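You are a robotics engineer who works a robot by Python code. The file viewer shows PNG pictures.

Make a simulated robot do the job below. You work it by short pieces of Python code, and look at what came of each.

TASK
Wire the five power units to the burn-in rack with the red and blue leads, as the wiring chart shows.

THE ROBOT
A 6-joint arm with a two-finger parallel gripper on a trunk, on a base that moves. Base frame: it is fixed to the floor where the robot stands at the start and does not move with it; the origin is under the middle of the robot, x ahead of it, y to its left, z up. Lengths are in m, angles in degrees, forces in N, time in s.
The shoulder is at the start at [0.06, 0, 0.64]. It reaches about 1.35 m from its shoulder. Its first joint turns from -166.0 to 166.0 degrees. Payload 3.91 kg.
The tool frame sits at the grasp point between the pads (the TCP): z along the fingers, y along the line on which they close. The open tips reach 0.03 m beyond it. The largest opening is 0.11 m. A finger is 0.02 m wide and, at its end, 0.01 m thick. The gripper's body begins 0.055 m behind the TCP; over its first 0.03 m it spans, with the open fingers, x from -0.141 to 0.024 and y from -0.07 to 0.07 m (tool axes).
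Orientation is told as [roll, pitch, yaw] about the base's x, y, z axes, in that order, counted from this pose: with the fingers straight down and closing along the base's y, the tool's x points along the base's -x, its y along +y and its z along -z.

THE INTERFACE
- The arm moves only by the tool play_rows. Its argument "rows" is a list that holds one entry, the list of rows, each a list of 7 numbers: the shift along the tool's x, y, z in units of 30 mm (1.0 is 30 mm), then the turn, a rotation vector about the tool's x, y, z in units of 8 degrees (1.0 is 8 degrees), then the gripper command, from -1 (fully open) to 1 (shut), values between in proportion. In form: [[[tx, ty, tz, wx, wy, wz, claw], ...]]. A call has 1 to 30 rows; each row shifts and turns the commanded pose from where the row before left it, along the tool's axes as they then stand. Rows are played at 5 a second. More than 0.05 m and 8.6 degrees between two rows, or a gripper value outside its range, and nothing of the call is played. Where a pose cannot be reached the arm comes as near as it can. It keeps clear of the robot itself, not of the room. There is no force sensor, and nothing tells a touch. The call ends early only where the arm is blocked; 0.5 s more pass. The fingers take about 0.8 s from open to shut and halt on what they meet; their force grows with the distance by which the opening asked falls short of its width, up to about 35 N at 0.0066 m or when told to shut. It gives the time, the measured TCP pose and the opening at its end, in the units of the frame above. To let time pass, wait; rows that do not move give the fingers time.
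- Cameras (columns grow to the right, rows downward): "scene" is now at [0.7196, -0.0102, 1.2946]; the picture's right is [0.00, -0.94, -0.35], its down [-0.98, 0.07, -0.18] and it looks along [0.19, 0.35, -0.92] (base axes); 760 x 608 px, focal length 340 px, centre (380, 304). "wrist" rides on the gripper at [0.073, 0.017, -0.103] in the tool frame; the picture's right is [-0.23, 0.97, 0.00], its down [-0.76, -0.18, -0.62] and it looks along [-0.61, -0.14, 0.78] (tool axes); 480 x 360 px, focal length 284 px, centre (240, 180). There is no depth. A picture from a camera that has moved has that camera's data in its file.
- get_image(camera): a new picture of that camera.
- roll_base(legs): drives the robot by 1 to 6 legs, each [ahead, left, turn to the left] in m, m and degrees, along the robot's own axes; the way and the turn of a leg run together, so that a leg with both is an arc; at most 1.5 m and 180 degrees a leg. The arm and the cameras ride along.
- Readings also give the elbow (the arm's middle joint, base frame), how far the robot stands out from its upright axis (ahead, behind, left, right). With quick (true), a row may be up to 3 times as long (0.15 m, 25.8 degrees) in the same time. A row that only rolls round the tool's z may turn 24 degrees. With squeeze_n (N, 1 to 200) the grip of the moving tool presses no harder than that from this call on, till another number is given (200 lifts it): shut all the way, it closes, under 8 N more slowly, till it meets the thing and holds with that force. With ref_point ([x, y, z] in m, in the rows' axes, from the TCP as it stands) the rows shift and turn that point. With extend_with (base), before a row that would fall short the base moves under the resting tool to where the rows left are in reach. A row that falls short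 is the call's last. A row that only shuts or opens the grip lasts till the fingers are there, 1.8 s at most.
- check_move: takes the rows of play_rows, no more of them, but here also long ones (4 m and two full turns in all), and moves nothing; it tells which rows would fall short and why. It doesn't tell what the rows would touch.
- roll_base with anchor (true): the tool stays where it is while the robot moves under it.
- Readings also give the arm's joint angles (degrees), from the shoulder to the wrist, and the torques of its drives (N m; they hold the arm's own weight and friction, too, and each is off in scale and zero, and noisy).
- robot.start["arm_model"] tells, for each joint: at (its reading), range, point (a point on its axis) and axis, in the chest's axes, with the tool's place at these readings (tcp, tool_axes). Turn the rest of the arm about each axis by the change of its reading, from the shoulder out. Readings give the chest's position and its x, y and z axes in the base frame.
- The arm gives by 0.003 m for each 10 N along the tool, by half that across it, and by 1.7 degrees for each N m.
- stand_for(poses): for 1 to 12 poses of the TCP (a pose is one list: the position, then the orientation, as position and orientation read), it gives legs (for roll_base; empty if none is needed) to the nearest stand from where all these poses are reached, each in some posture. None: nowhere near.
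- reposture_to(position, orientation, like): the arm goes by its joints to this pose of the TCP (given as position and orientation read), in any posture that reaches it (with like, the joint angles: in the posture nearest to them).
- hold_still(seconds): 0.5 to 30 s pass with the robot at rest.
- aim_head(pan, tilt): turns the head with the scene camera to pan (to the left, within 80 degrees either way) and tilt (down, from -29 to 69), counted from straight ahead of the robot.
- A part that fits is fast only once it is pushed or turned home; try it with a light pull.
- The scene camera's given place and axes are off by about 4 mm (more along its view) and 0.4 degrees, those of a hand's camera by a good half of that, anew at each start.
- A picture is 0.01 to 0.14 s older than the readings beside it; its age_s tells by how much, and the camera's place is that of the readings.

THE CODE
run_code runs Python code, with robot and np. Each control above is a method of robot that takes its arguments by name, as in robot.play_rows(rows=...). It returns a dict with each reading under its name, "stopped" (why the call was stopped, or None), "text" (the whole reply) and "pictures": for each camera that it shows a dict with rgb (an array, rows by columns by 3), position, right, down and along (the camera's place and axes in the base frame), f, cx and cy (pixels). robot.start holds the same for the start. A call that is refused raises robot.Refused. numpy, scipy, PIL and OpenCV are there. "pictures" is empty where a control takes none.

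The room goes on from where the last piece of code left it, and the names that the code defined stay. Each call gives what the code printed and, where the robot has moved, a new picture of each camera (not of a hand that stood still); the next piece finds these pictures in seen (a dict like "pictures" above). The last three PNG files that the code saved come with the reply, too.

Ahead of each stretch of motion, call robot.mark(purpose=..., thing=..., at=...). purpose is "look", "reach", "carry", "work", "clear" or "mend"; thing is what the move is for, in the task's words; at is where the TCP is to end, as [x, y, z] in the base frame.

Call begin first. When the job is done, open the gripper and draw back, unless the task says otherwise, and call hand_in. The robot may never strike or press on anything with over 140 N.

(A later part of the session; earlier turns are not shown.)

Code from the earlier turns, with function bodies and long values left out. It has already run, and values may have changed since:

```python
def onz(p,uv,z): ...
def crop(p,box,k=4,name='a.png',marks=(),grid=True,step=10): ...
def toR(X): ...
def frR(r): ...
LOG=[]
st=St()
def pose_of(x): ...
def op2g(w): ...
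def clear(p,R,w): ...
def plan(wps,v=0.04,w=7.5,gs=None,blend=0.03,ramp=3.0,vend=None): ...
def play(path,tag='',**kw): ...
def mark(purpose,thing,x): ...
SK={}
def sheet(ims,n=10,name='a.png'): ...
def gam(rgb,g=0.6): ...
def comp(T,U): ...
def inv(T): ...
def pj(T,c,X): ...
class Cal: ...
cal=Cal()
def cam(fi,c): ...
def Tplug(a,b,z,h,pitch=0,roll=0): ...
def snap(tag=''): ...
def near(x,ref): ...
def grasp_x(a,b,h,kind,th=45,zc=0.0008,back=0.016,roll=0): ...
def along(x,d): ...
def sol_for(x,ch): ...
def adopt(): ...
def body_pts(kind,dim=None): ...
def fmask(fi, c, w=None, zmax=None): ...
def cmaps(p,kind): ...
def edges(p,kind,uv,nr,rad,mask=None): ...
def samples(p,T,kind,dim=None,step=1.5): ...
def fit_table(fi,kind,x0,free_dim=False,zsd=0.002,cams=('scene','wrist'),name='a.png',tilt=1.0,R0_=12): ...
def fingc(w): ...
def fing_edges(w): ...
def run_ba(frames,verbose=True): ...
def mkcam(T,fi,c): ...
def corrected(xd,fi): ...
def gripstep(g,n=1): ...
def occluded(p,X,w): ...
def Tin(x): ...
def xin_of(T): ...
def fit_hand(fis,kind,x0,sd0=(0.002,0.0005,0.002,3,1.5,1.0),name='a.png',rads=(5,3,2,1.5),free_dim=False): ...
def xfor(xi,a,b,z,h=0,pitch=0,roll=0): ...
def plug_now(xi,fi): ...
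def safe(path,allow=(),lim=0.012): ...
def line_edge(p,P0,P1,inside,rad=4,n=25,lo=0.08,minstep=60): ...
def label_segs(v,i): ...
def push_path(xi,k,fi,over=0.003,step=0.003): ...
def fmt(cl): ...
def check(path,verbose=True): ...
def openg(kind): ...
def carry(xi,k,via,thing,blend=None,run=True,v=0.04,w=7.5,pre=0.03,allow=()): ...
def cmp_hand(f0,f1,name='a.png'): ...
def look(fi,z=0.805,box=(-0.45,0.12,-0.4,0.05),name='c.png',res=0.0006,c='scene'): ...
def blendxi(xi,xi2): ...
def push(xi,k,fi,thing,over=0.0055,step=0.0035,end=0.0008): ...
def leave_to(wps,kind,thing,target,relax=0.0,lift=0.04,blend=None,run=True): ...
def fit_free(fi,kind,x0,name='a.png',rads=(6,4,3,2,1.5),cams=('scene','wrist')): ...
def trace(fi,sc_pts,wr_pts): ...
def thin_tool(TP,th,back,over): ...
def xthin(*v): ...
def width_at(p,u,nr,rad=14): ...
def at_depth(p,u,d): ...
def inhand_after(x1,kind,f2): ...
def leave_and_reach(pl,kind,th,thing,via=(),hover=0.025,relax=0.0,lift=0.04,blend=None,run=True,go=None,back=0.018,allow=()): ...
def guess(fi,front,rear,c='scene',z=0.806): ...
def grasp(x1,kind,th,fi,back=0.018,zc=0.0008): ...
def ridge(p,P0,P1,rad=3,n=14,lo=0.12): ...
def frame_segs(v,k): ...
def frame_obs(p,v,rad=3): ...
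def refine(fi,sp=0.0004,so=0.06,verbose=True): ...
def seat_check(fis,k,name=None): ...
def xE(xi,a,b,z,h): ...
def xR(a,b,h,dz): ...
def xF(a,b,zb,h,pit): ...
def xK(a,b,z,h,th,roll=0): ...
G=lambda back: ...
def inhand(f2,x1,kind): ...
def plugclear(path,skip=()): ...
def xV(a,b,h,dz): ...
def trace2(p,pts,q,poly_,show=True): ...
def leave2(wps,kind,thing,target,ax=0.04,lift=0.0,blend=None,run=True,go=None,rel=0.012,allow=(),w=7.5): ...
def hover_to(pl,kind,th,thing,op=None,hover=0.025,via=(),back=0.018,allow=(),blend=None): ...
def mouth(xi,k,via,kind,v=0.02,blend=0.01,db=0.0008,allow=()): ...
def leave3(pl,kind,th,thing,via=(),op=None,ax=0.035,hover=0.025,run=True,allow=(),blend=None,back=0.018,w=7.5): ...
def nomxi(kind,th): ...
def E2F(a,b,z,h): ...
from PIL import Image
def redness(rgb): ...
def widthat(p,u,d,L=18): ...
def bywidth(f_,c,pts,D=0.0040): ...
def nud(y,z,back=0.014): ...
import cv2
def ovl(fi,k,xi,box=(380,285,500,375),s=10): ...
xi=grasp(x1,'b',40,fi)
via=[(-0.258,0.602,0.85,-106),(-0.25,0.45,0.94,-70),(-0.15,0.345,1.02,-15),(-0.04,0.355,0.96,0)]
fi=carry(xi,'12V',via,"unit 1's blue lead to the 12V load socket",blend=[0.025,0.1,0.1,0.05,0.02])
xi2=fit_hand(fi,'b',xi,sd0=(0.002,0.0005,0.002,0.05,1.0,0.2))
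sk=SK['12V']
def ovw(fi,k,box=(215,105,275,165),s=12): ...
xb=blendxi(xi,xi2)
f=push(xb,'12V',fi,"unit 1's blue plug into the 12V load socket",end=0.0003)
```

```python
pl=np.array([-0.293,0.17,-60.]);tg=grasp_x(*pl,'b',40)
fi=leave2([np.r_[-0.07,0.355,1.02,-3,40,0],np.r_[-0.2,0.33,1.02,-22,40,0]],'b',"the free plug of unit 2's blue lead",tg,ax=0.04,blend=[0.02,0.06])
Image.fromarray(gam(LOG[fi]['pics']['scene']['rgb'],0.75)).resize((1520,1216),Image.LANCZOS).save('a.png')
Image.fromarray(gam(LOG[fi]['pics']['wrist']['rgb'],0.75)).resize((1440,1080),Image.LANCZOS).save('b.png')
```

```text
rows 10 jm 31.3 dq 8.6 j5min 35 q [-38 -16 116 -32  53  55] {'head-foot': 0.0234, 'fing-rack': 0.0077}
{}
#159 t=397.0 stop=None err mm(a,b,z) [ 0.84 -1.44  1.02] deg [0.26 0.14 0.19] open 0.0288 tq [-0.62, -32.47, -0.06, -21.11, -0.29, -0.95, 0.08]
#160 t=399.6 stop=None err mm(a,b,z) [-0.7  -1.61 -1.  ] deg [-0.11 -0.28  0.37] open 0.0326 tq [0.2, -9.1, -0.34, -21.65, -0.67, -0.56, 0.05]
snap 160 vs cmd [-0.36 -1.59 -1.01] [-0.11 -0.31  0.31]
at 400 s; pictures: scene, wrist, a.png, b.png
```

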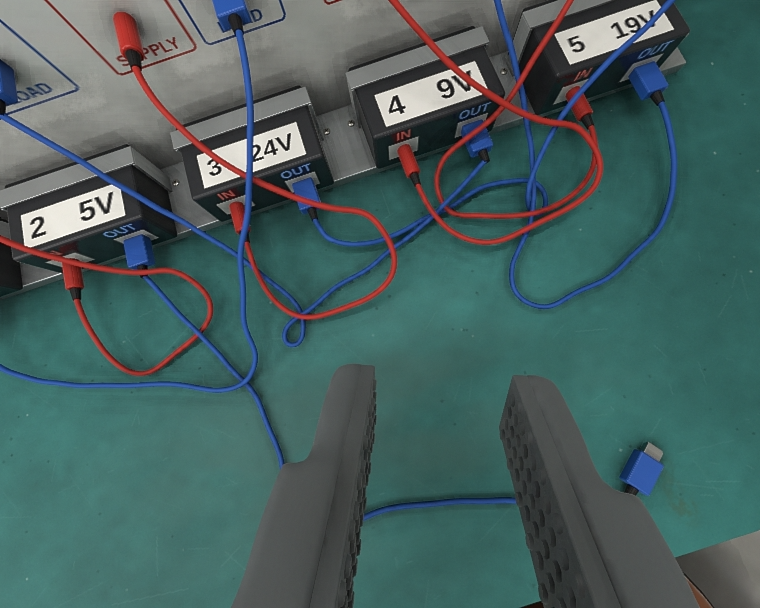

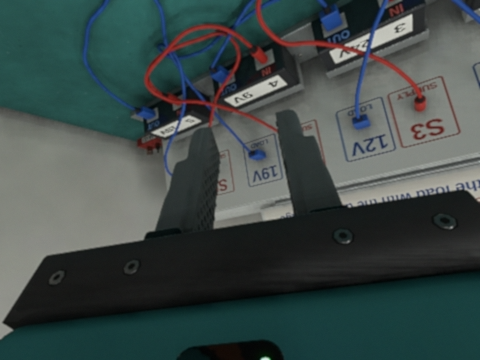

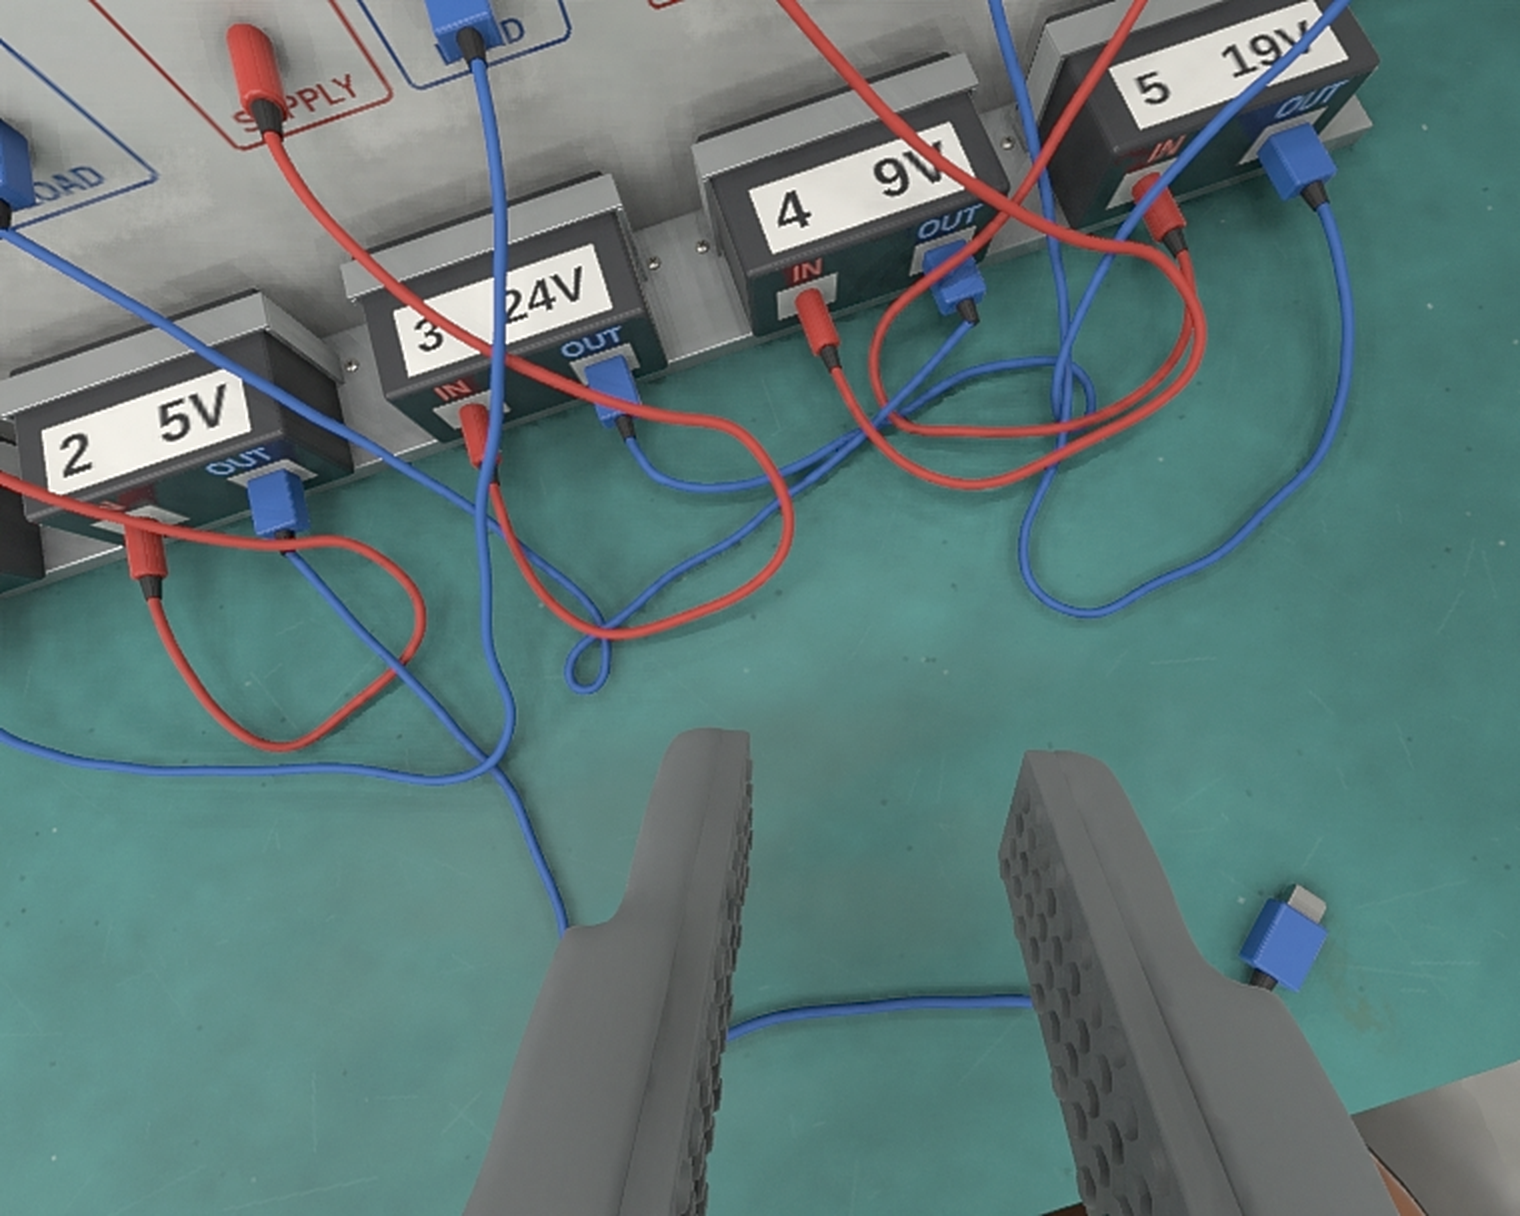

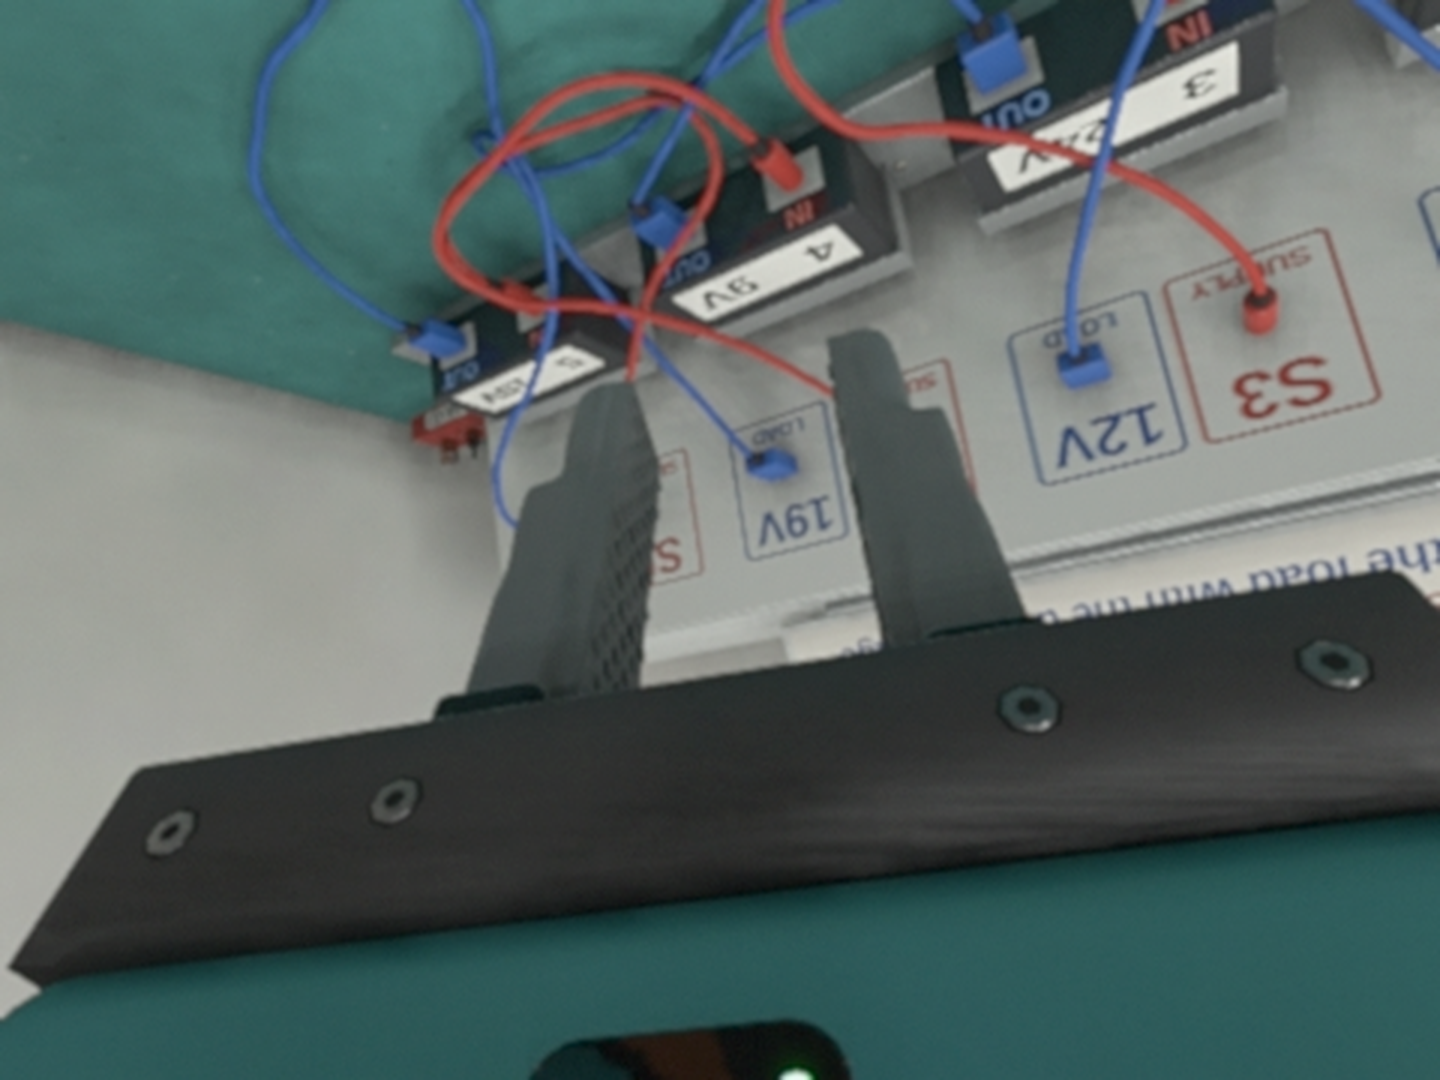

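```python
pl=guess(fi,(650,456),(634,488),z=0.81);print(pl)
pl=fit_table(124,'b',guess(124,(727,318),(723,359),z=0.81),R0_=6)[[0,1,3]]
fi=hover_to(pl,'b',40,"the free plug of unit 2's blue lead",via=[np.r_[-0.285,0.24,0.95,-45,40,0]])
x1=fit_table(fi,'b',pl)
```

```text
(np.float64(-0.29042737809717123), np.float64(0.17613012032967323), np.float64(-50.2838081265548))
plug a,b,z [-0.2917  0.1727  0.8056] h,pitch,roll [-57.6  -3.6   0.2] dim  sd [0.1  0.14 0.17] [0.48 0.58 0.66] e 0.08 [93, 42]
rows 10 jm 10.8 dq 6.0 j5min 53 q [-30 -20 136 -46  57  93] {}
{}
#161 t=402.7 stop=None err mm(a,b,z) [ 0.83 -1.1  -0.93] deg [-0.   -0.18  0.2 ] open 0.0326 tq [-0.74, -3.67, -0.07, -20.04, -0.98, 0.04, 0.12]
snap 161 vs cmd [ 1.14 -0.42 -0.75] [ 0.01 -0.25  0.21]
plug a,b,z [-0.2924  0.1744  0.8048] h,pitch,roll [-53.2  -4.1  -0.9] dim  sd [0.04 0.04 0.09] [0.12 0.37 0.4 ] e 0.12 [165, 71]
at 403 s; pictures: scene, wrist, a.png
```

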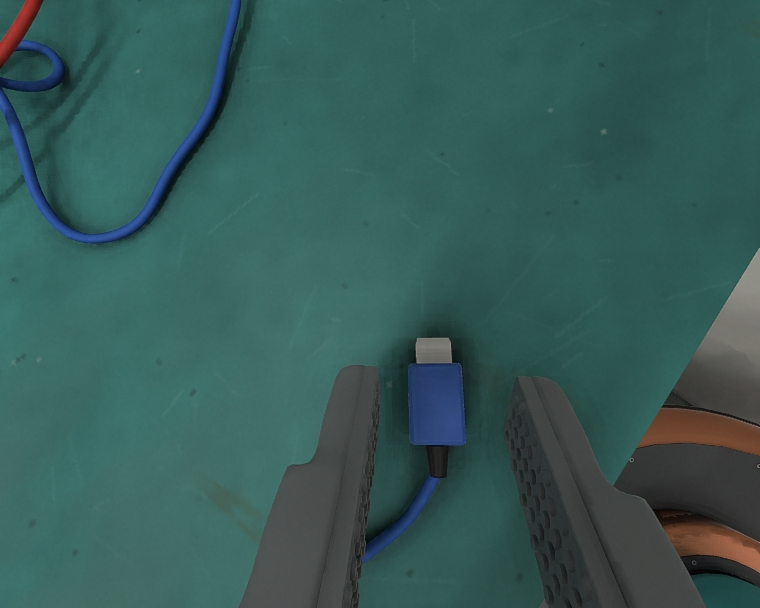

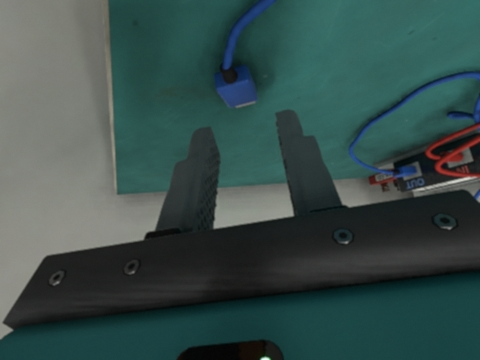

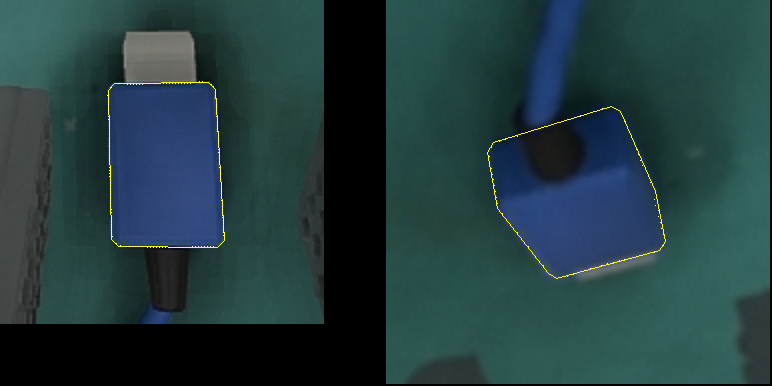

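```python
x1=fit_table(fi,'b',x1[[0,1,3]],tilt=5)
sk=SK['5V']
for t_ in(40,41,42,43,44,45):
    xi_=nomxi('b',38);xi_[3]=t_;x_=xfor(xi_,*sk);print(t_,fmt(clear(*pose_of(x_),0.018)))
for t_ in(37,38,39):
    x_=grasp_x(x1[0],x1[1],x1[3],'b',t_,back=0.018);print(t_,fmt(clear(*pose_of(x_),0.033)));check(np.array([np.r_[x_,st.g]]))
```

```text
plug a,b,z [-0.2925  0.1744  0.8048] h,pitch,roll [-53.2  -4.2  -1. ] dim  sd [0.04 0.04 0.09] [0.12 0.37 0.41] e 0.12 [165, 71]
40 {'head-rack': 0.0195, 'fing-rack': 0.0025}
41 {'head-rack': 0.0198, 'fing-rack': 0.0026}
42 {'head-rack': 0.0202, 'fing-rack': 0.0027}
43 {'head-rack': 0.0207, 'fing-rack': 0.0029}
44 {'head-rack': 0.0208, 'fing-rack': 0.003}
45 {'head-rack': 0.0209, 'fing-rack': 0.0031}
37 {'fing-table': 0.0003}
rows 1 jm 8.9 dq 5.5 j5min 51 q [-28 -20 138 -43  51  87] {'fing-table': 0.0003}
38 {'fing-table': 0.0003}
rows 1 jm 8.6 dq 5.4 j5min 52 q [-29 -20 138 -44  52  89] {'fing-table': 0.0003}
39 {'fing-table': 0.0003}
rows 1 jm 8.3 dq 5.3 j5min 52 q [-29 -20 139 -46  52  90] {'fing-table': 0.0003}
at 403 s; pictures: a.png
```

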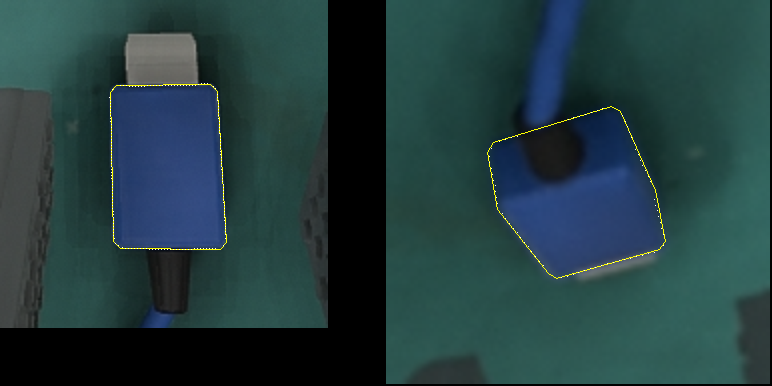

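```python
T=Tplug(*x1[:6]);print(toR(T[0]),toR(T[0]-0.026*T[1][:,0]),np.round(T[1],3))
print(xin_of(comp(inv(pose_of(grasp_x(x1[0],x1[1],x1[3],'b',40,back=0.018))),T)))
```

```text
[-0.2925  0.1744  0.8048] [-0.308   0.1952  0.8067] [[ 0.824  0.563  0.07 ]
 [-0.563  0.826 -0.027]
 [-0.073 -0.017  0.997]]
[-0.0066  0.      0.0386 44.1723  0.     -1.0015]
at 403 s; pictures: none, as the robot has not moved
```

```python
xg=corrected(near(grasp_x(x1[0],x1[1],x1[3],'b',39,zc=0.001,back=0.018),st.x[3]),fi)
path=plan([xg],v=0.013,ramp=1.5,blend=0.006);path=np.vstack([path,np.r_[xg,st.g],np.r_[xg,1.0]]);safe(path,allow=('fing-table',))
r=play(path,'grasp');f2=snap()
xi0=xin_of(comp(inv(cal.T[f2]),Tplug(*x1[:6])));xi0[1]=0;xi0[4:]=0;print(np.round(xi0,4))
xi=fit_hand(f2,'b',xi0,sd0=(0.002,0.0005,0.002,1.5,1.0,0.2),name='b.png')
via=[(-0.29,0.18,0.86,-50),(-0.25,0.36,1.01,-22),(-0.14,0.61,1.03,-3),(-0.04,0.657,0.96,0)]
path=carry(xi,'5V',via,'x',run=False,blend=[0.025,0.1,0.1,0.05,0.02]);print(plugclear(path))
```

```text
rows 6 jm 8.4 dq 1.8 j5min 52 q [-29 -20 139 -46  52  90] {'fing-table': 0.0012}
#162 t=404.5 stop=None err mm(a,b,z) [ 1.44 -0.45  0.01] deg [ 0.12 -0.07  0.19] open 0.0166 tq [-0.25, -3.37, -0.35, -19.7, -0.85, -0.02, 0.17]
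snap 162 vs cmd [ 1.77 -1.37 -0.11] [ 0.1  -0.11  0.12]
[-0.0055  0.      0.0382 43.014   0.      0.    ]
in hand mm [-5.99  0.   38.26] tilt,yaw,roll [42.3 -0.5 -0. ] sd [0.07 0.04 0.06] [0.32 0.14 0.19] e 0.20 [150, 49] 
rows 24 jm 8.6 dq 3.5 j5min 43 q [-53  16  89 -33  43  51] {'fing-table': 0.0067, 'fing-rack': 0.0172}
{}
at 405 s; pictures: scene, wrist, b.png
```

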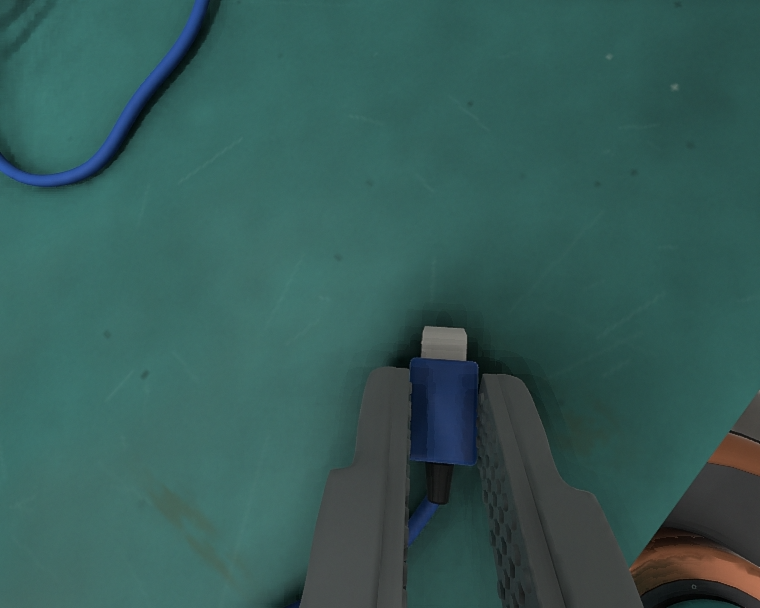

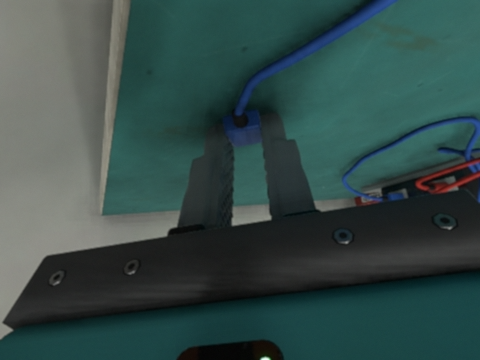

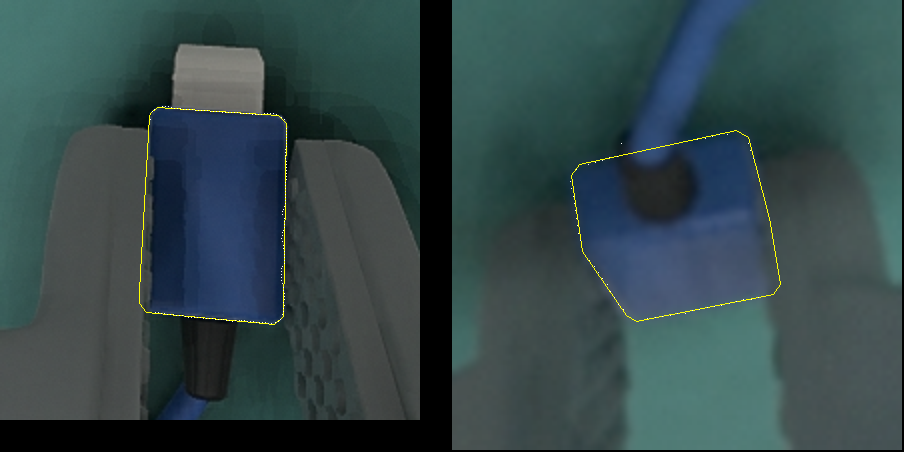

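```python
fi=carry(xi,'5V',via,"unit 2's blue lead to the 5V load socket",blend=[0.025,0.1,0.1,0.05,0.02])
xi2=fit_hand(fi,'b',xi,sd0=(0.002,0.0005,0.002,1.0,1.0,0.2));sk=SK['5V']
print('plug vs socket',np.round((plug_now(xi2,fi)[:3]-sk)*1e3,2),np.round(plug_now(xi2,fi)[3:],1))
sheet([ovl(fi,'5V',xi2,s=7),ovw(fi,'5V',s=10)],2,'c.png')
```

```text
rows 24 jm 8.6 dq 3.5 j5min 43 q [-53  16  89 -33  43  51] {'fing-table': 0.0067, 'fing-rack': 0.0172}
#163 t=410.4 stop=None err mm(a,b,z) [ 0.6  -0.74  0.31] deg [ 0.14 -0.23 -0.05] open 0.0166 tq [0.25, -42.99, -0.51, -21.12, -0.58, -0.81, 0.08]
snap 163 vs cmd [ 1.29 -1.51  0.31] [ 0.18 -0.23 -0.12]
refine ['s5V'] labels 6 frames 12 shift [ 0.01  0.34 -0.05] sd [0.1  0.09 0.08] px 0.53 0.14 vs cmd [ 1.3  -1.17  0.25]
plug vs socket [-13.57  -0.89   1.12] [-0.2  0.3  0.1] j1dir 1.0
in hand mm [-6.19  0.25 37.88] tilt,yaw,roll [41.7 -0.2  0.1] sd [0.08 0.04 0.07] [0.41 0.14 0.2 ] e 0.28 [150, 44] 
plug vs socket [-13.68  -0.65   1.53] [0.  0.9 0.2]
at 410 s; pictures: scene, wrist, a.png, c.png
```

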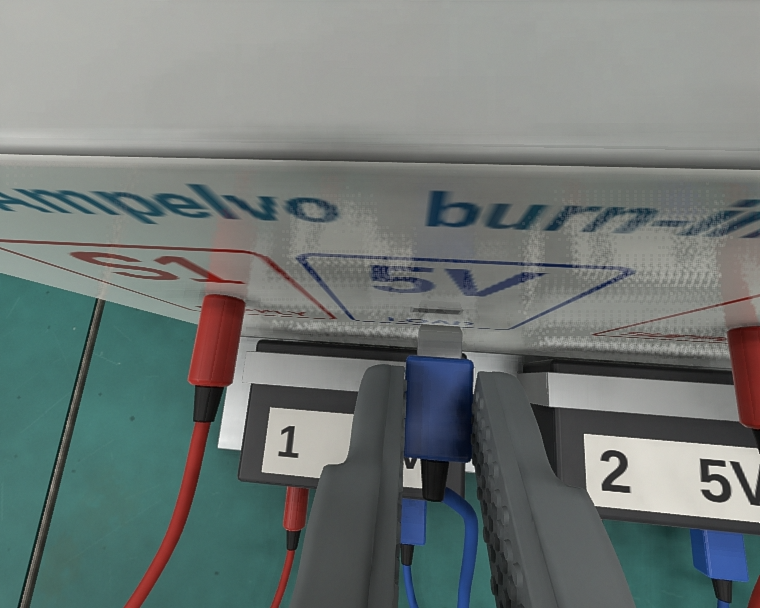

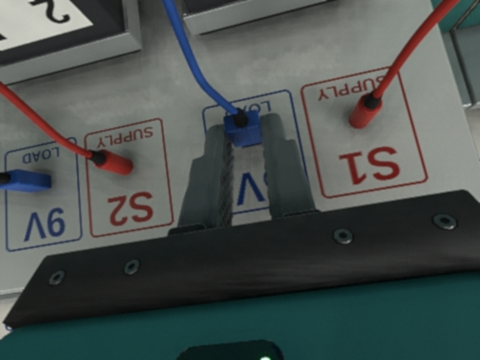

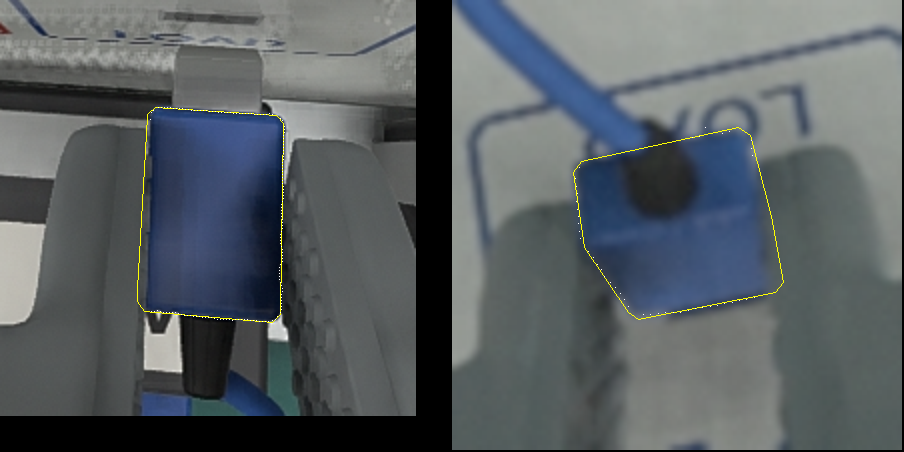

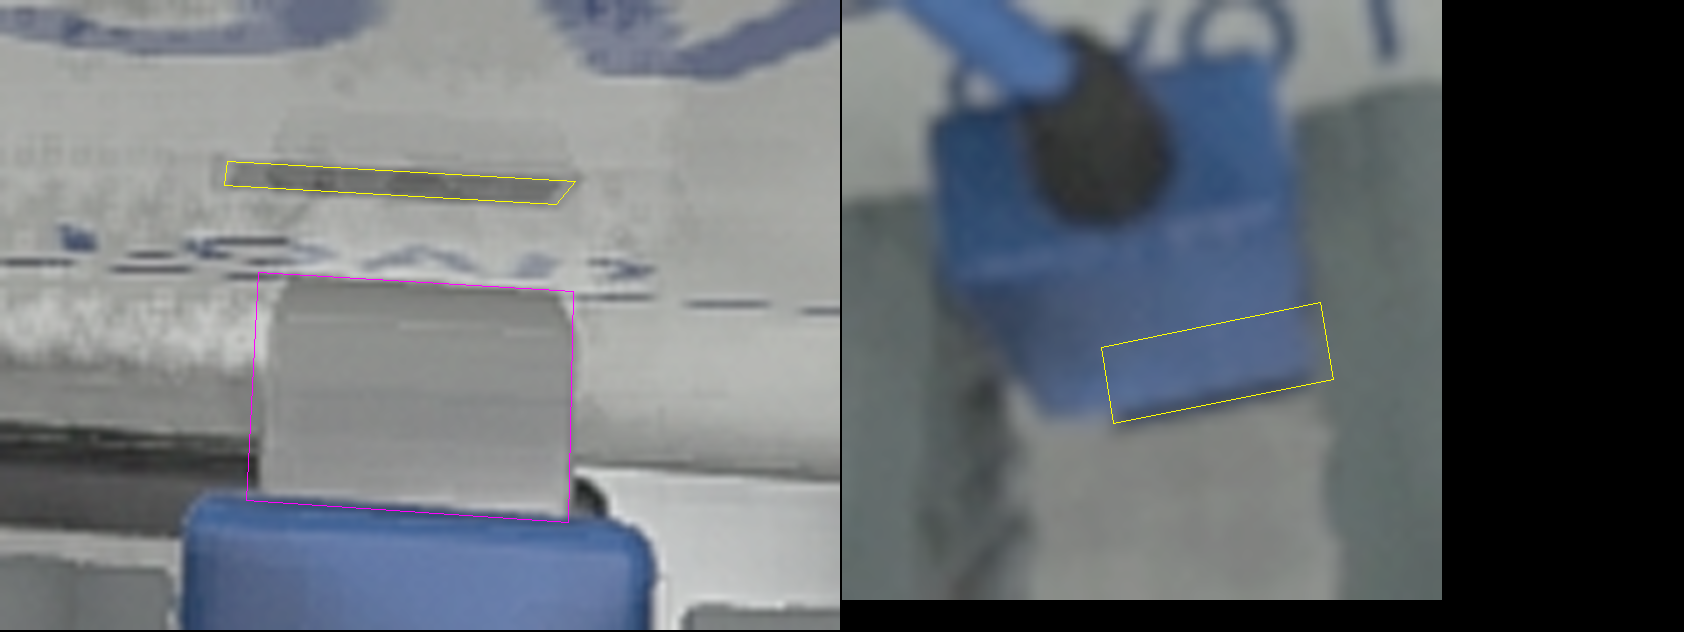

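```python
xb=0.5*(xi+xi2);xb[1]=0.00005;xb[4]=-0.15;xb[5]=0
f=push(xb,'5V',fi,"unit 2's blue plug into the 5V load socket",end=0.0003);cmp_hand(fi,f)
```

```text
rows 10 jm 58.6 dq 0.9 j5min 44 q [-52  17  87 -32  44  50] {'head-rack': 0.0198, 'fing-rack': -0.0019}
#164 t=412.6 stop=None err mm(a,b,z) [ 2.05 -2.27  0.53] deg [ 0.29 -0.32 -0.02] open 0.0166 tq [-0.26, -41.56, -0.19, -19.44, 0.17, 0.37, -0.22]
snap 164 vs cmd [ 1.14 -1.76  0.62] [ 0.35 -0.38  0.02]
refine [] labels 6 frames 12 shift [-0.24  0.69 -0.39] sd [0.12 0.09 0.07] px - 0.1 vs cmd [ 0.9  -1.07  0.23]
seat [-0.1   0.23  0.07] [0.1 0.2 0.2]
at 413 s; pictures: scene, wrist, a.png
```

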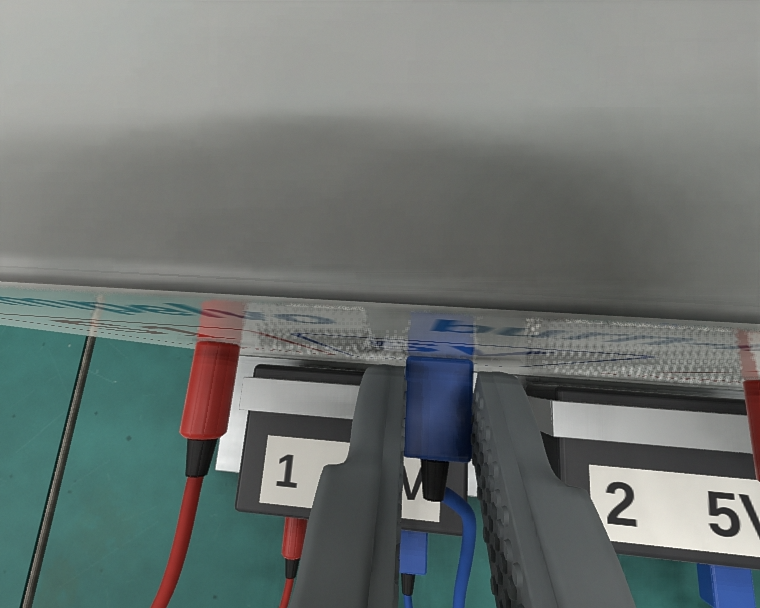

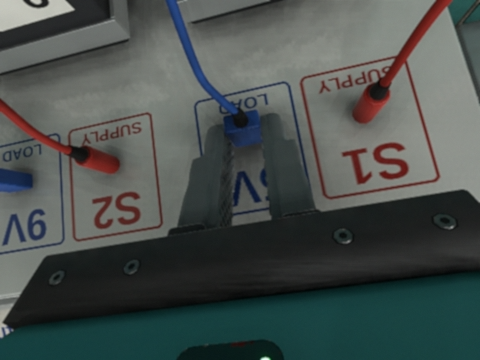

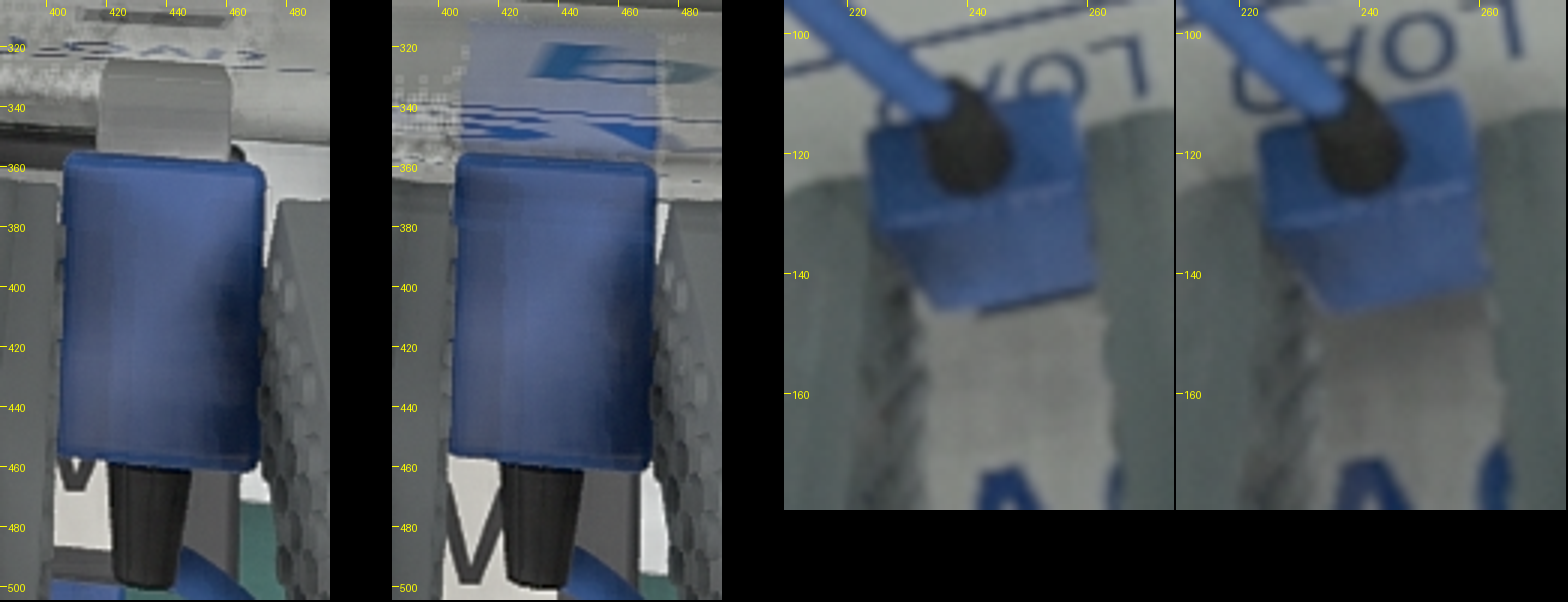

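```python
x0=st.x.copy();rel=op2g(st.r['opening']+0.012);g0=st.g
w1=along(x0,-0.04);W=[w1,np.r_[-0.09,0.63,1.05,0,41,0],np.r_[-0.2,0.41,1.15,0,40,0]]
st.g=rel
try: path=plan(W,gs=[rel,0.0,-1.0],blend=[0.02,0.1])
finally: st.g=g0
safe(path,allow=('fing-units','fing-rack'));print(plugclear(path))
mark('clear','let go of the last plug and draw back from the rack',W[-1])
play(np.array([np.r_[x0,rel]]),'open');play(path,'back');fi=snap()
Image.fromarray(gam(LOG[fi]['pics']['scene']['rgb'],0.75)).resize((1824,1459),Image.LANCZOS).save('a.png')
Image.fromarray(gam(LOG[fi]['pics']['wrist']['rgb'],0.75)[::-1,::-1]).resize((1440,1080),Image.LANCZOS).save('b.png')
```

```text
rows 14 jm 45.4 dq 3.7 j5min 44 q [-42 -15 102 -18  58  28] {'fing-rack': 0.0074}
{}
#165 t=413.3 stop=None err mm(a,b,z) [-0.46  0.27  0.43] deg [0.22 0.08 0.02] open 0.0287 tq [0.21, -43.91, -0.41, -21.0, -0.53, -0.65, 0.02]
#166 t=416.5 stop=None err mm(a,b,z) [-0.05 -1.32  0.9 ] deg [-0.08 -0.    0.2 ] open 0.1085 tq [-0.15, -9.92, -0.14, -21.3, -0.52, -0.88, 0.11]
snap 166 vs cmd [-0.26 -1.26  0.51] [-0.02 -0.11  0.21]
at 416 s; pictures: scene, wrist, a.png, b.png
```

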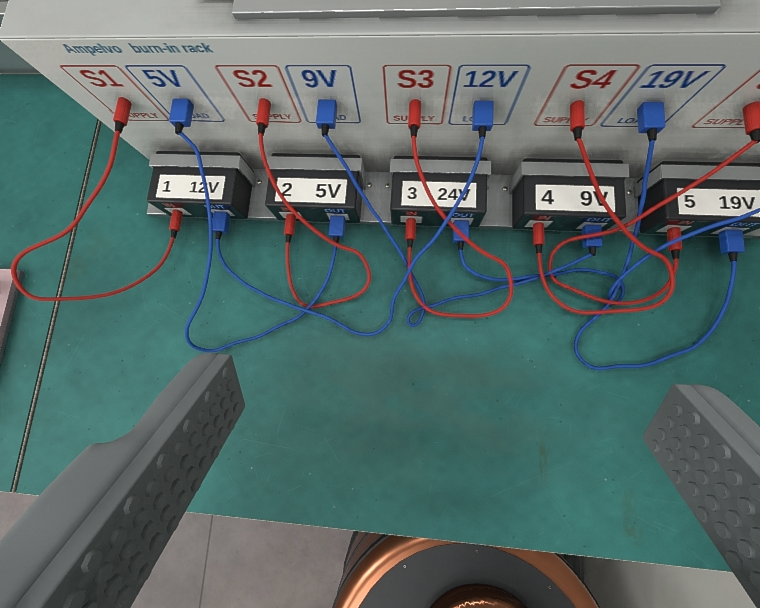

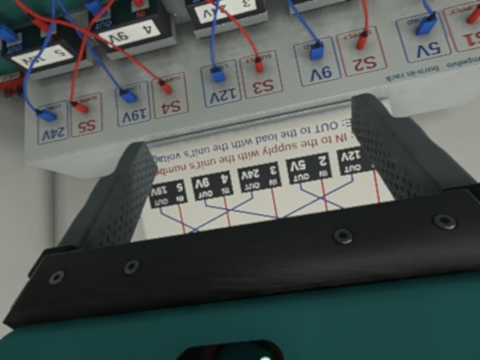

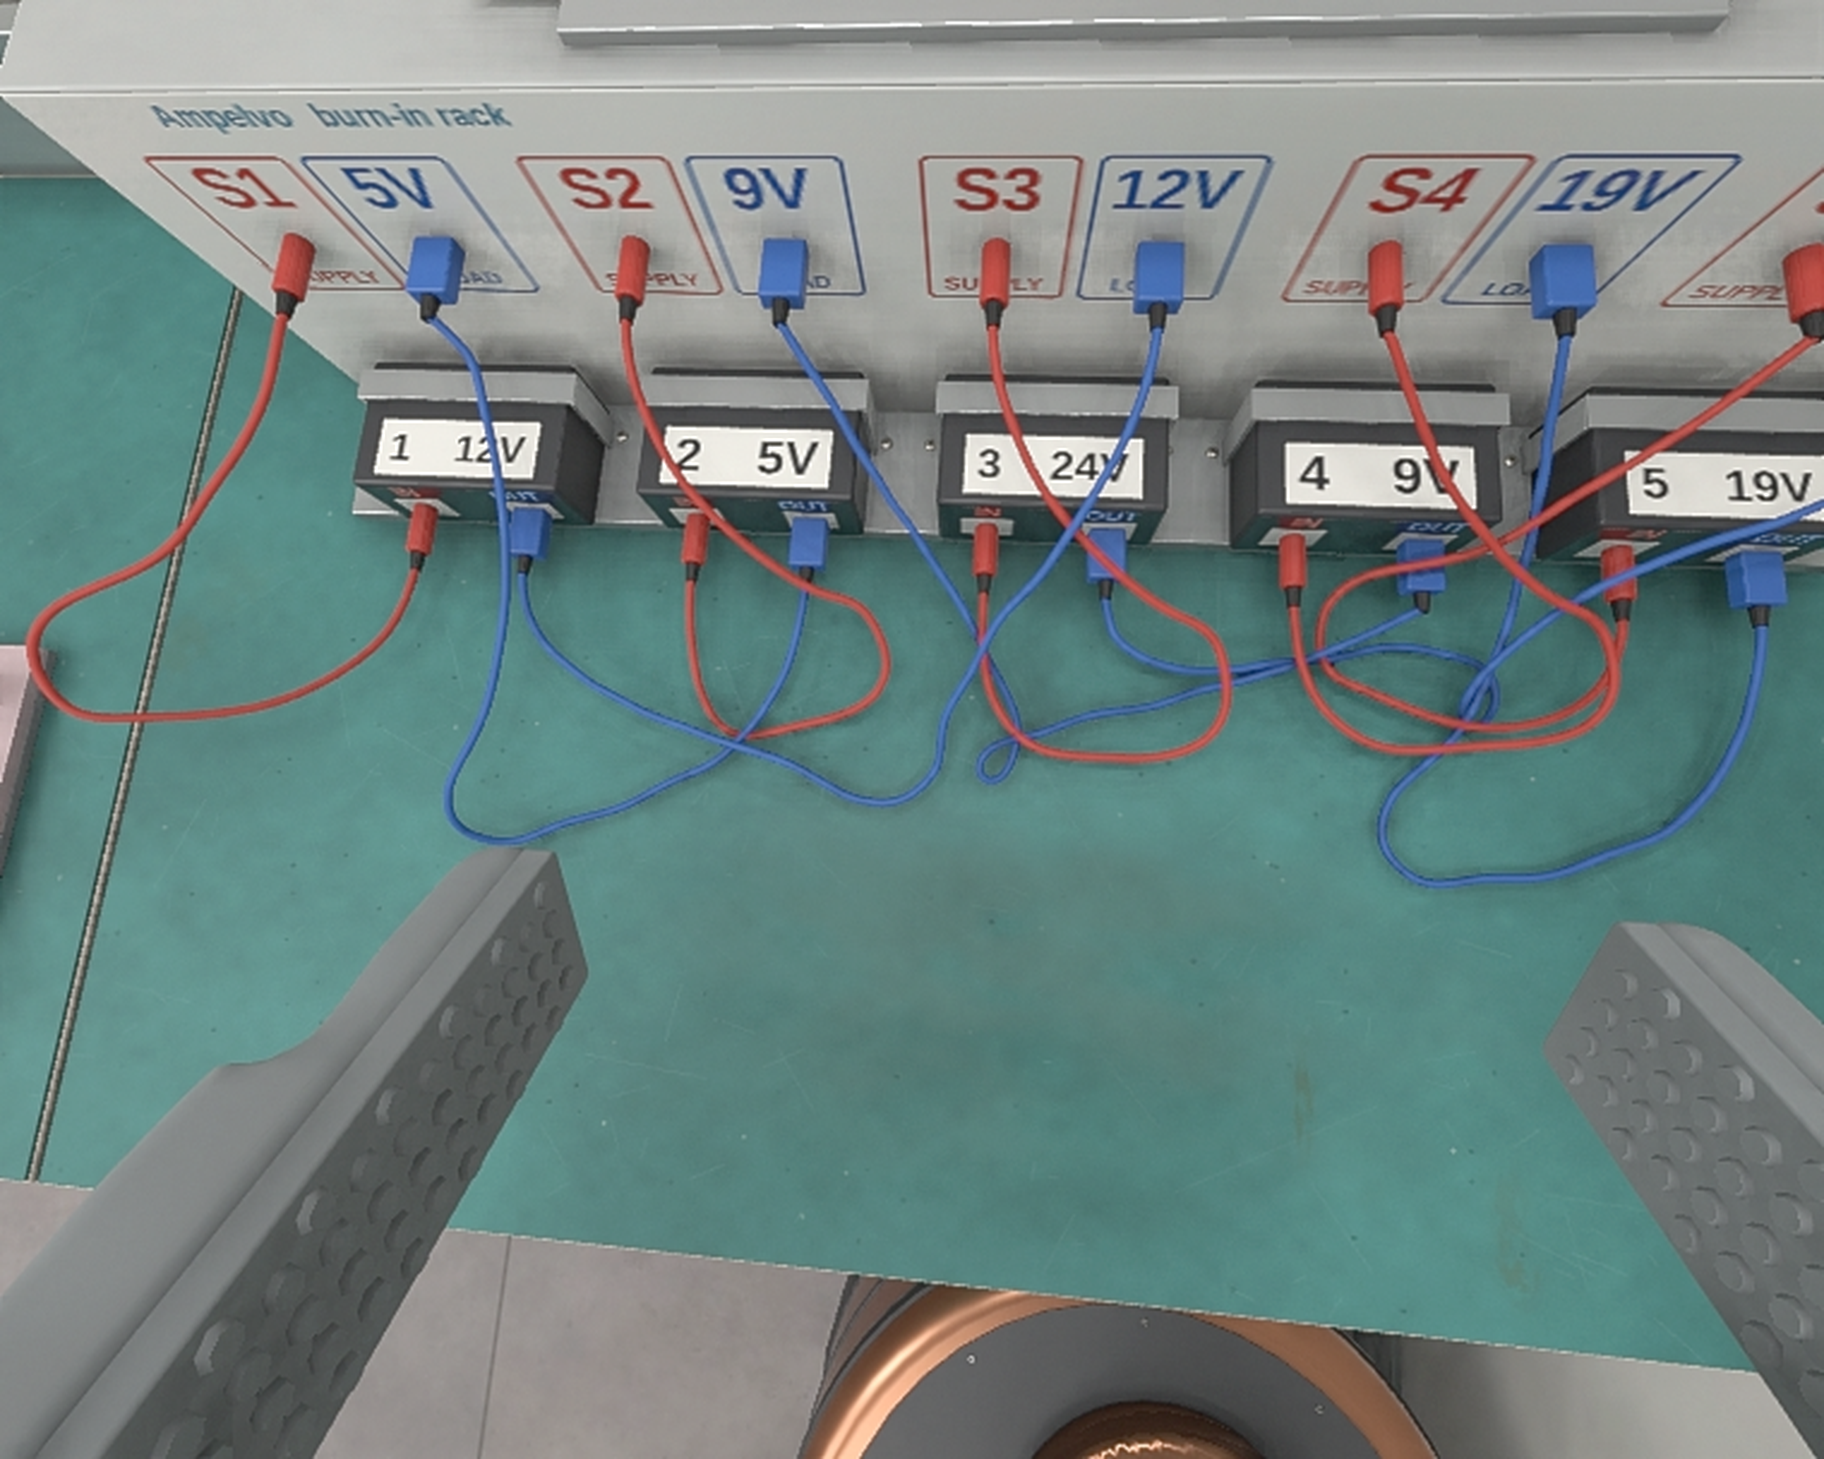

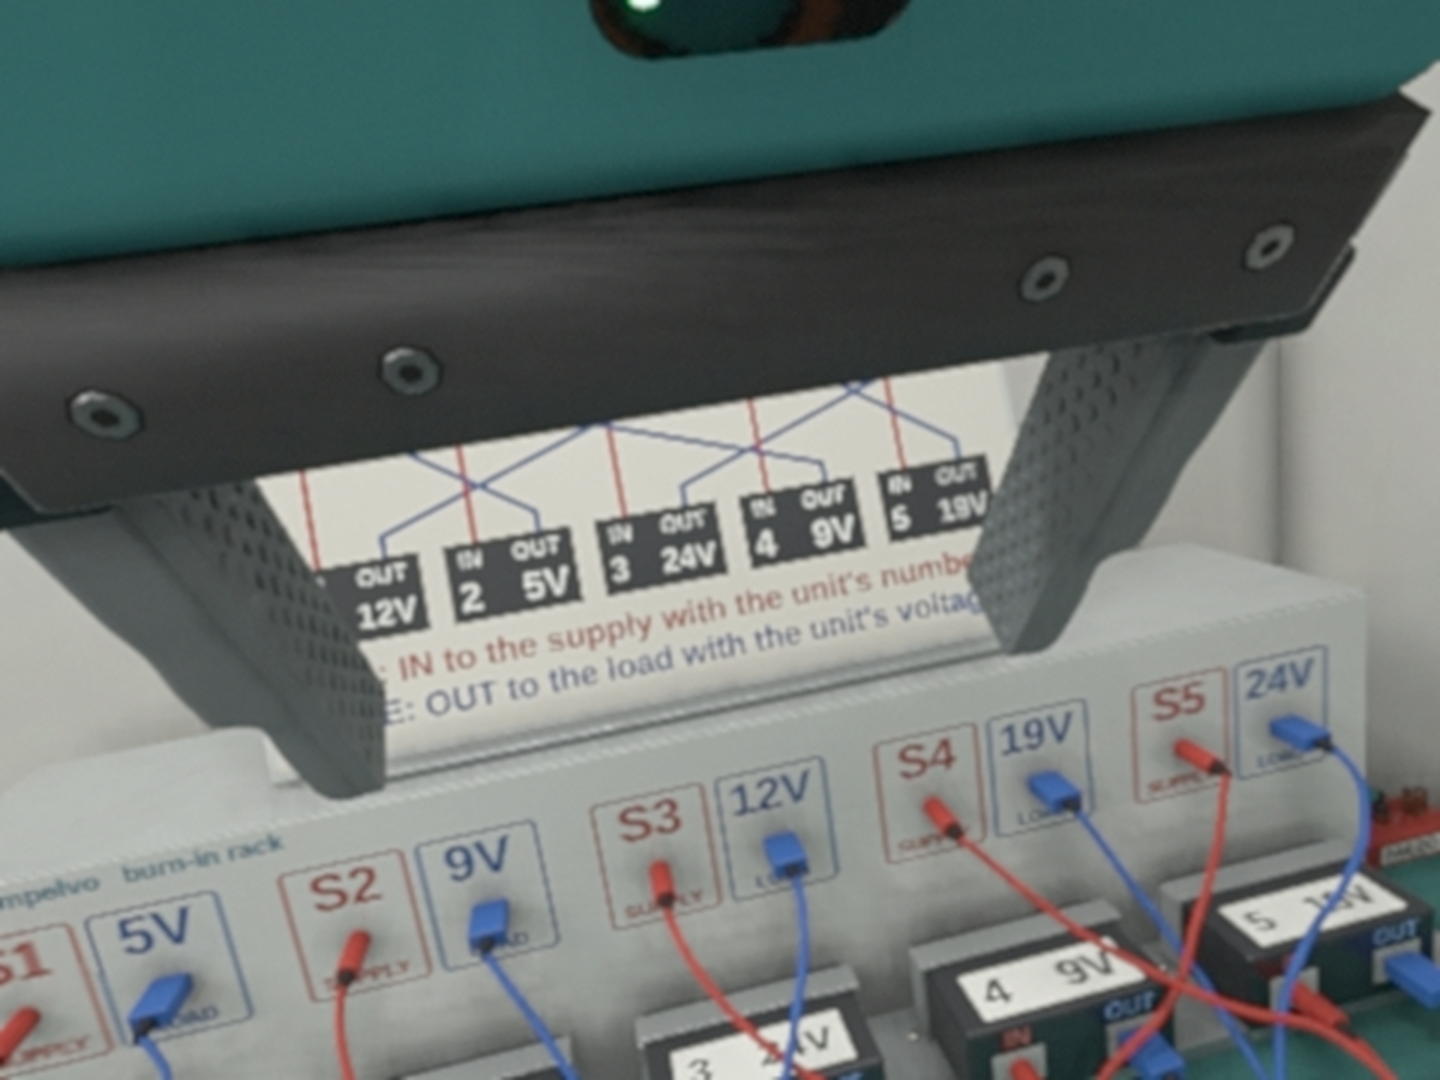

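```python
refine(fi,sp=0.001,so=0.15)
ims=[]
for k in ['S1','5V','S2','9V','S3','12V','S4','19V','S5','24V','1IN','1OUT','2IN','2OUT','3IN','3OUT','4IN','4OUT','5IN','5OUT']:
    try: 
        o=seat_check(fi,k);ims.append(cv2.resize(np.array(o[0]),(300,300)))
    except Exception as e: print(k,'ERR',e)
sheet(ims,5,'a.png')
sheet([np.array(crop(gam(LOG[fi]['pics']['scene']['rgb'],0.7),(440,180,760,380),5,None,step=40))],1,'b.png')
```

```text
refine: nothing seen
seat of S1 [-0.7   0.08 -0.13] [ 10.1 -10.7  -0. ] sd 0.38 [49]
seat of 5V [ 0.32  0.04 -0.1 ] [ 0.8 -0.7 -2.5] sd 0.29 [50, 32]
seat of S2 [ 1.58  0.87 -2.06] [ 2.9 -5.3  0. ] sd 0.72 [47, 28]
seat of 9V [ 0.39  0.51 -0.06] [ 3.  -3.1 13.4] sd 0.44 [49, 24]
seat of S3 [ 4.03 -0.3  -3.76] [0.5 4.5 0. ] sd 0.94 [44, 28]
seat of 12V [ 0.37 -1.06 -0.12] [-2.  -1.9 -5. ] sd 0.37 [51, 21]
seat of S4 [ 2.28 -1.71 -2.11] [-0.7 -0.8  0. ] sd 0.80 [50, 25]
seat of 19V [ 0.42 -0.91 -0.17] [-1.2 -2.1  0.3] sd 0.36 [55, 24]
seat of S5 [-1.06 -0.27  0.2 ] [ 0.5 -1.1  0. ] sd 0.81 [30]
seat of 24V [ 0.41 -0.01 -0.08] [-0.3 -2.2  0.9] sd 0.66 [28]
seat of 1IN [ 1.48  0.08 -0.05] [-0.1  0.1 -0. ] sd 0.34 [39]
seat of 1OUT [0.71 0.09 0.01] [-0.3 -0.2  0.1] sd 0.43 [21]
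seat of 2IN [ 1.96 -0.18 -0.08] [-0.1  0.   0. ] sd 0.41 [31]
seat of 2OUT [1.58 0.25 0.03] [-0.6 -0.1  6. ] sd 0.33 [31]
seat of 3IN [ 1.59 -0.31 -0.06] [ 0.5 -0.1 -0. ] sd 0.40 [38]
seat of 3OUT [ 0.4  -0.09 -0.05] [ 1.4 -0.3 -0.1] sd 0.42 [32]
seat of 4IN [ 1.83 -0.53  0.03] [ 0.2 -0.1 -0. ] sd 0.36 [39]
seat of 4OUT [ 0.83 -0.47  0.09] [ 0.3  0.1 -0.2] sd 0.33 [35]
seat of 5IN [ 2.03 -3.14 -2.94] [-0.  -0.4  0. ] sd 0.62 [39, 28]
seat of 5OUT [ 0.34 -0.74  0.1 ] [ 0.4  0.  -2.9] sd 0.34 [45]
at 416 s; pictures: a.png, b.png
```

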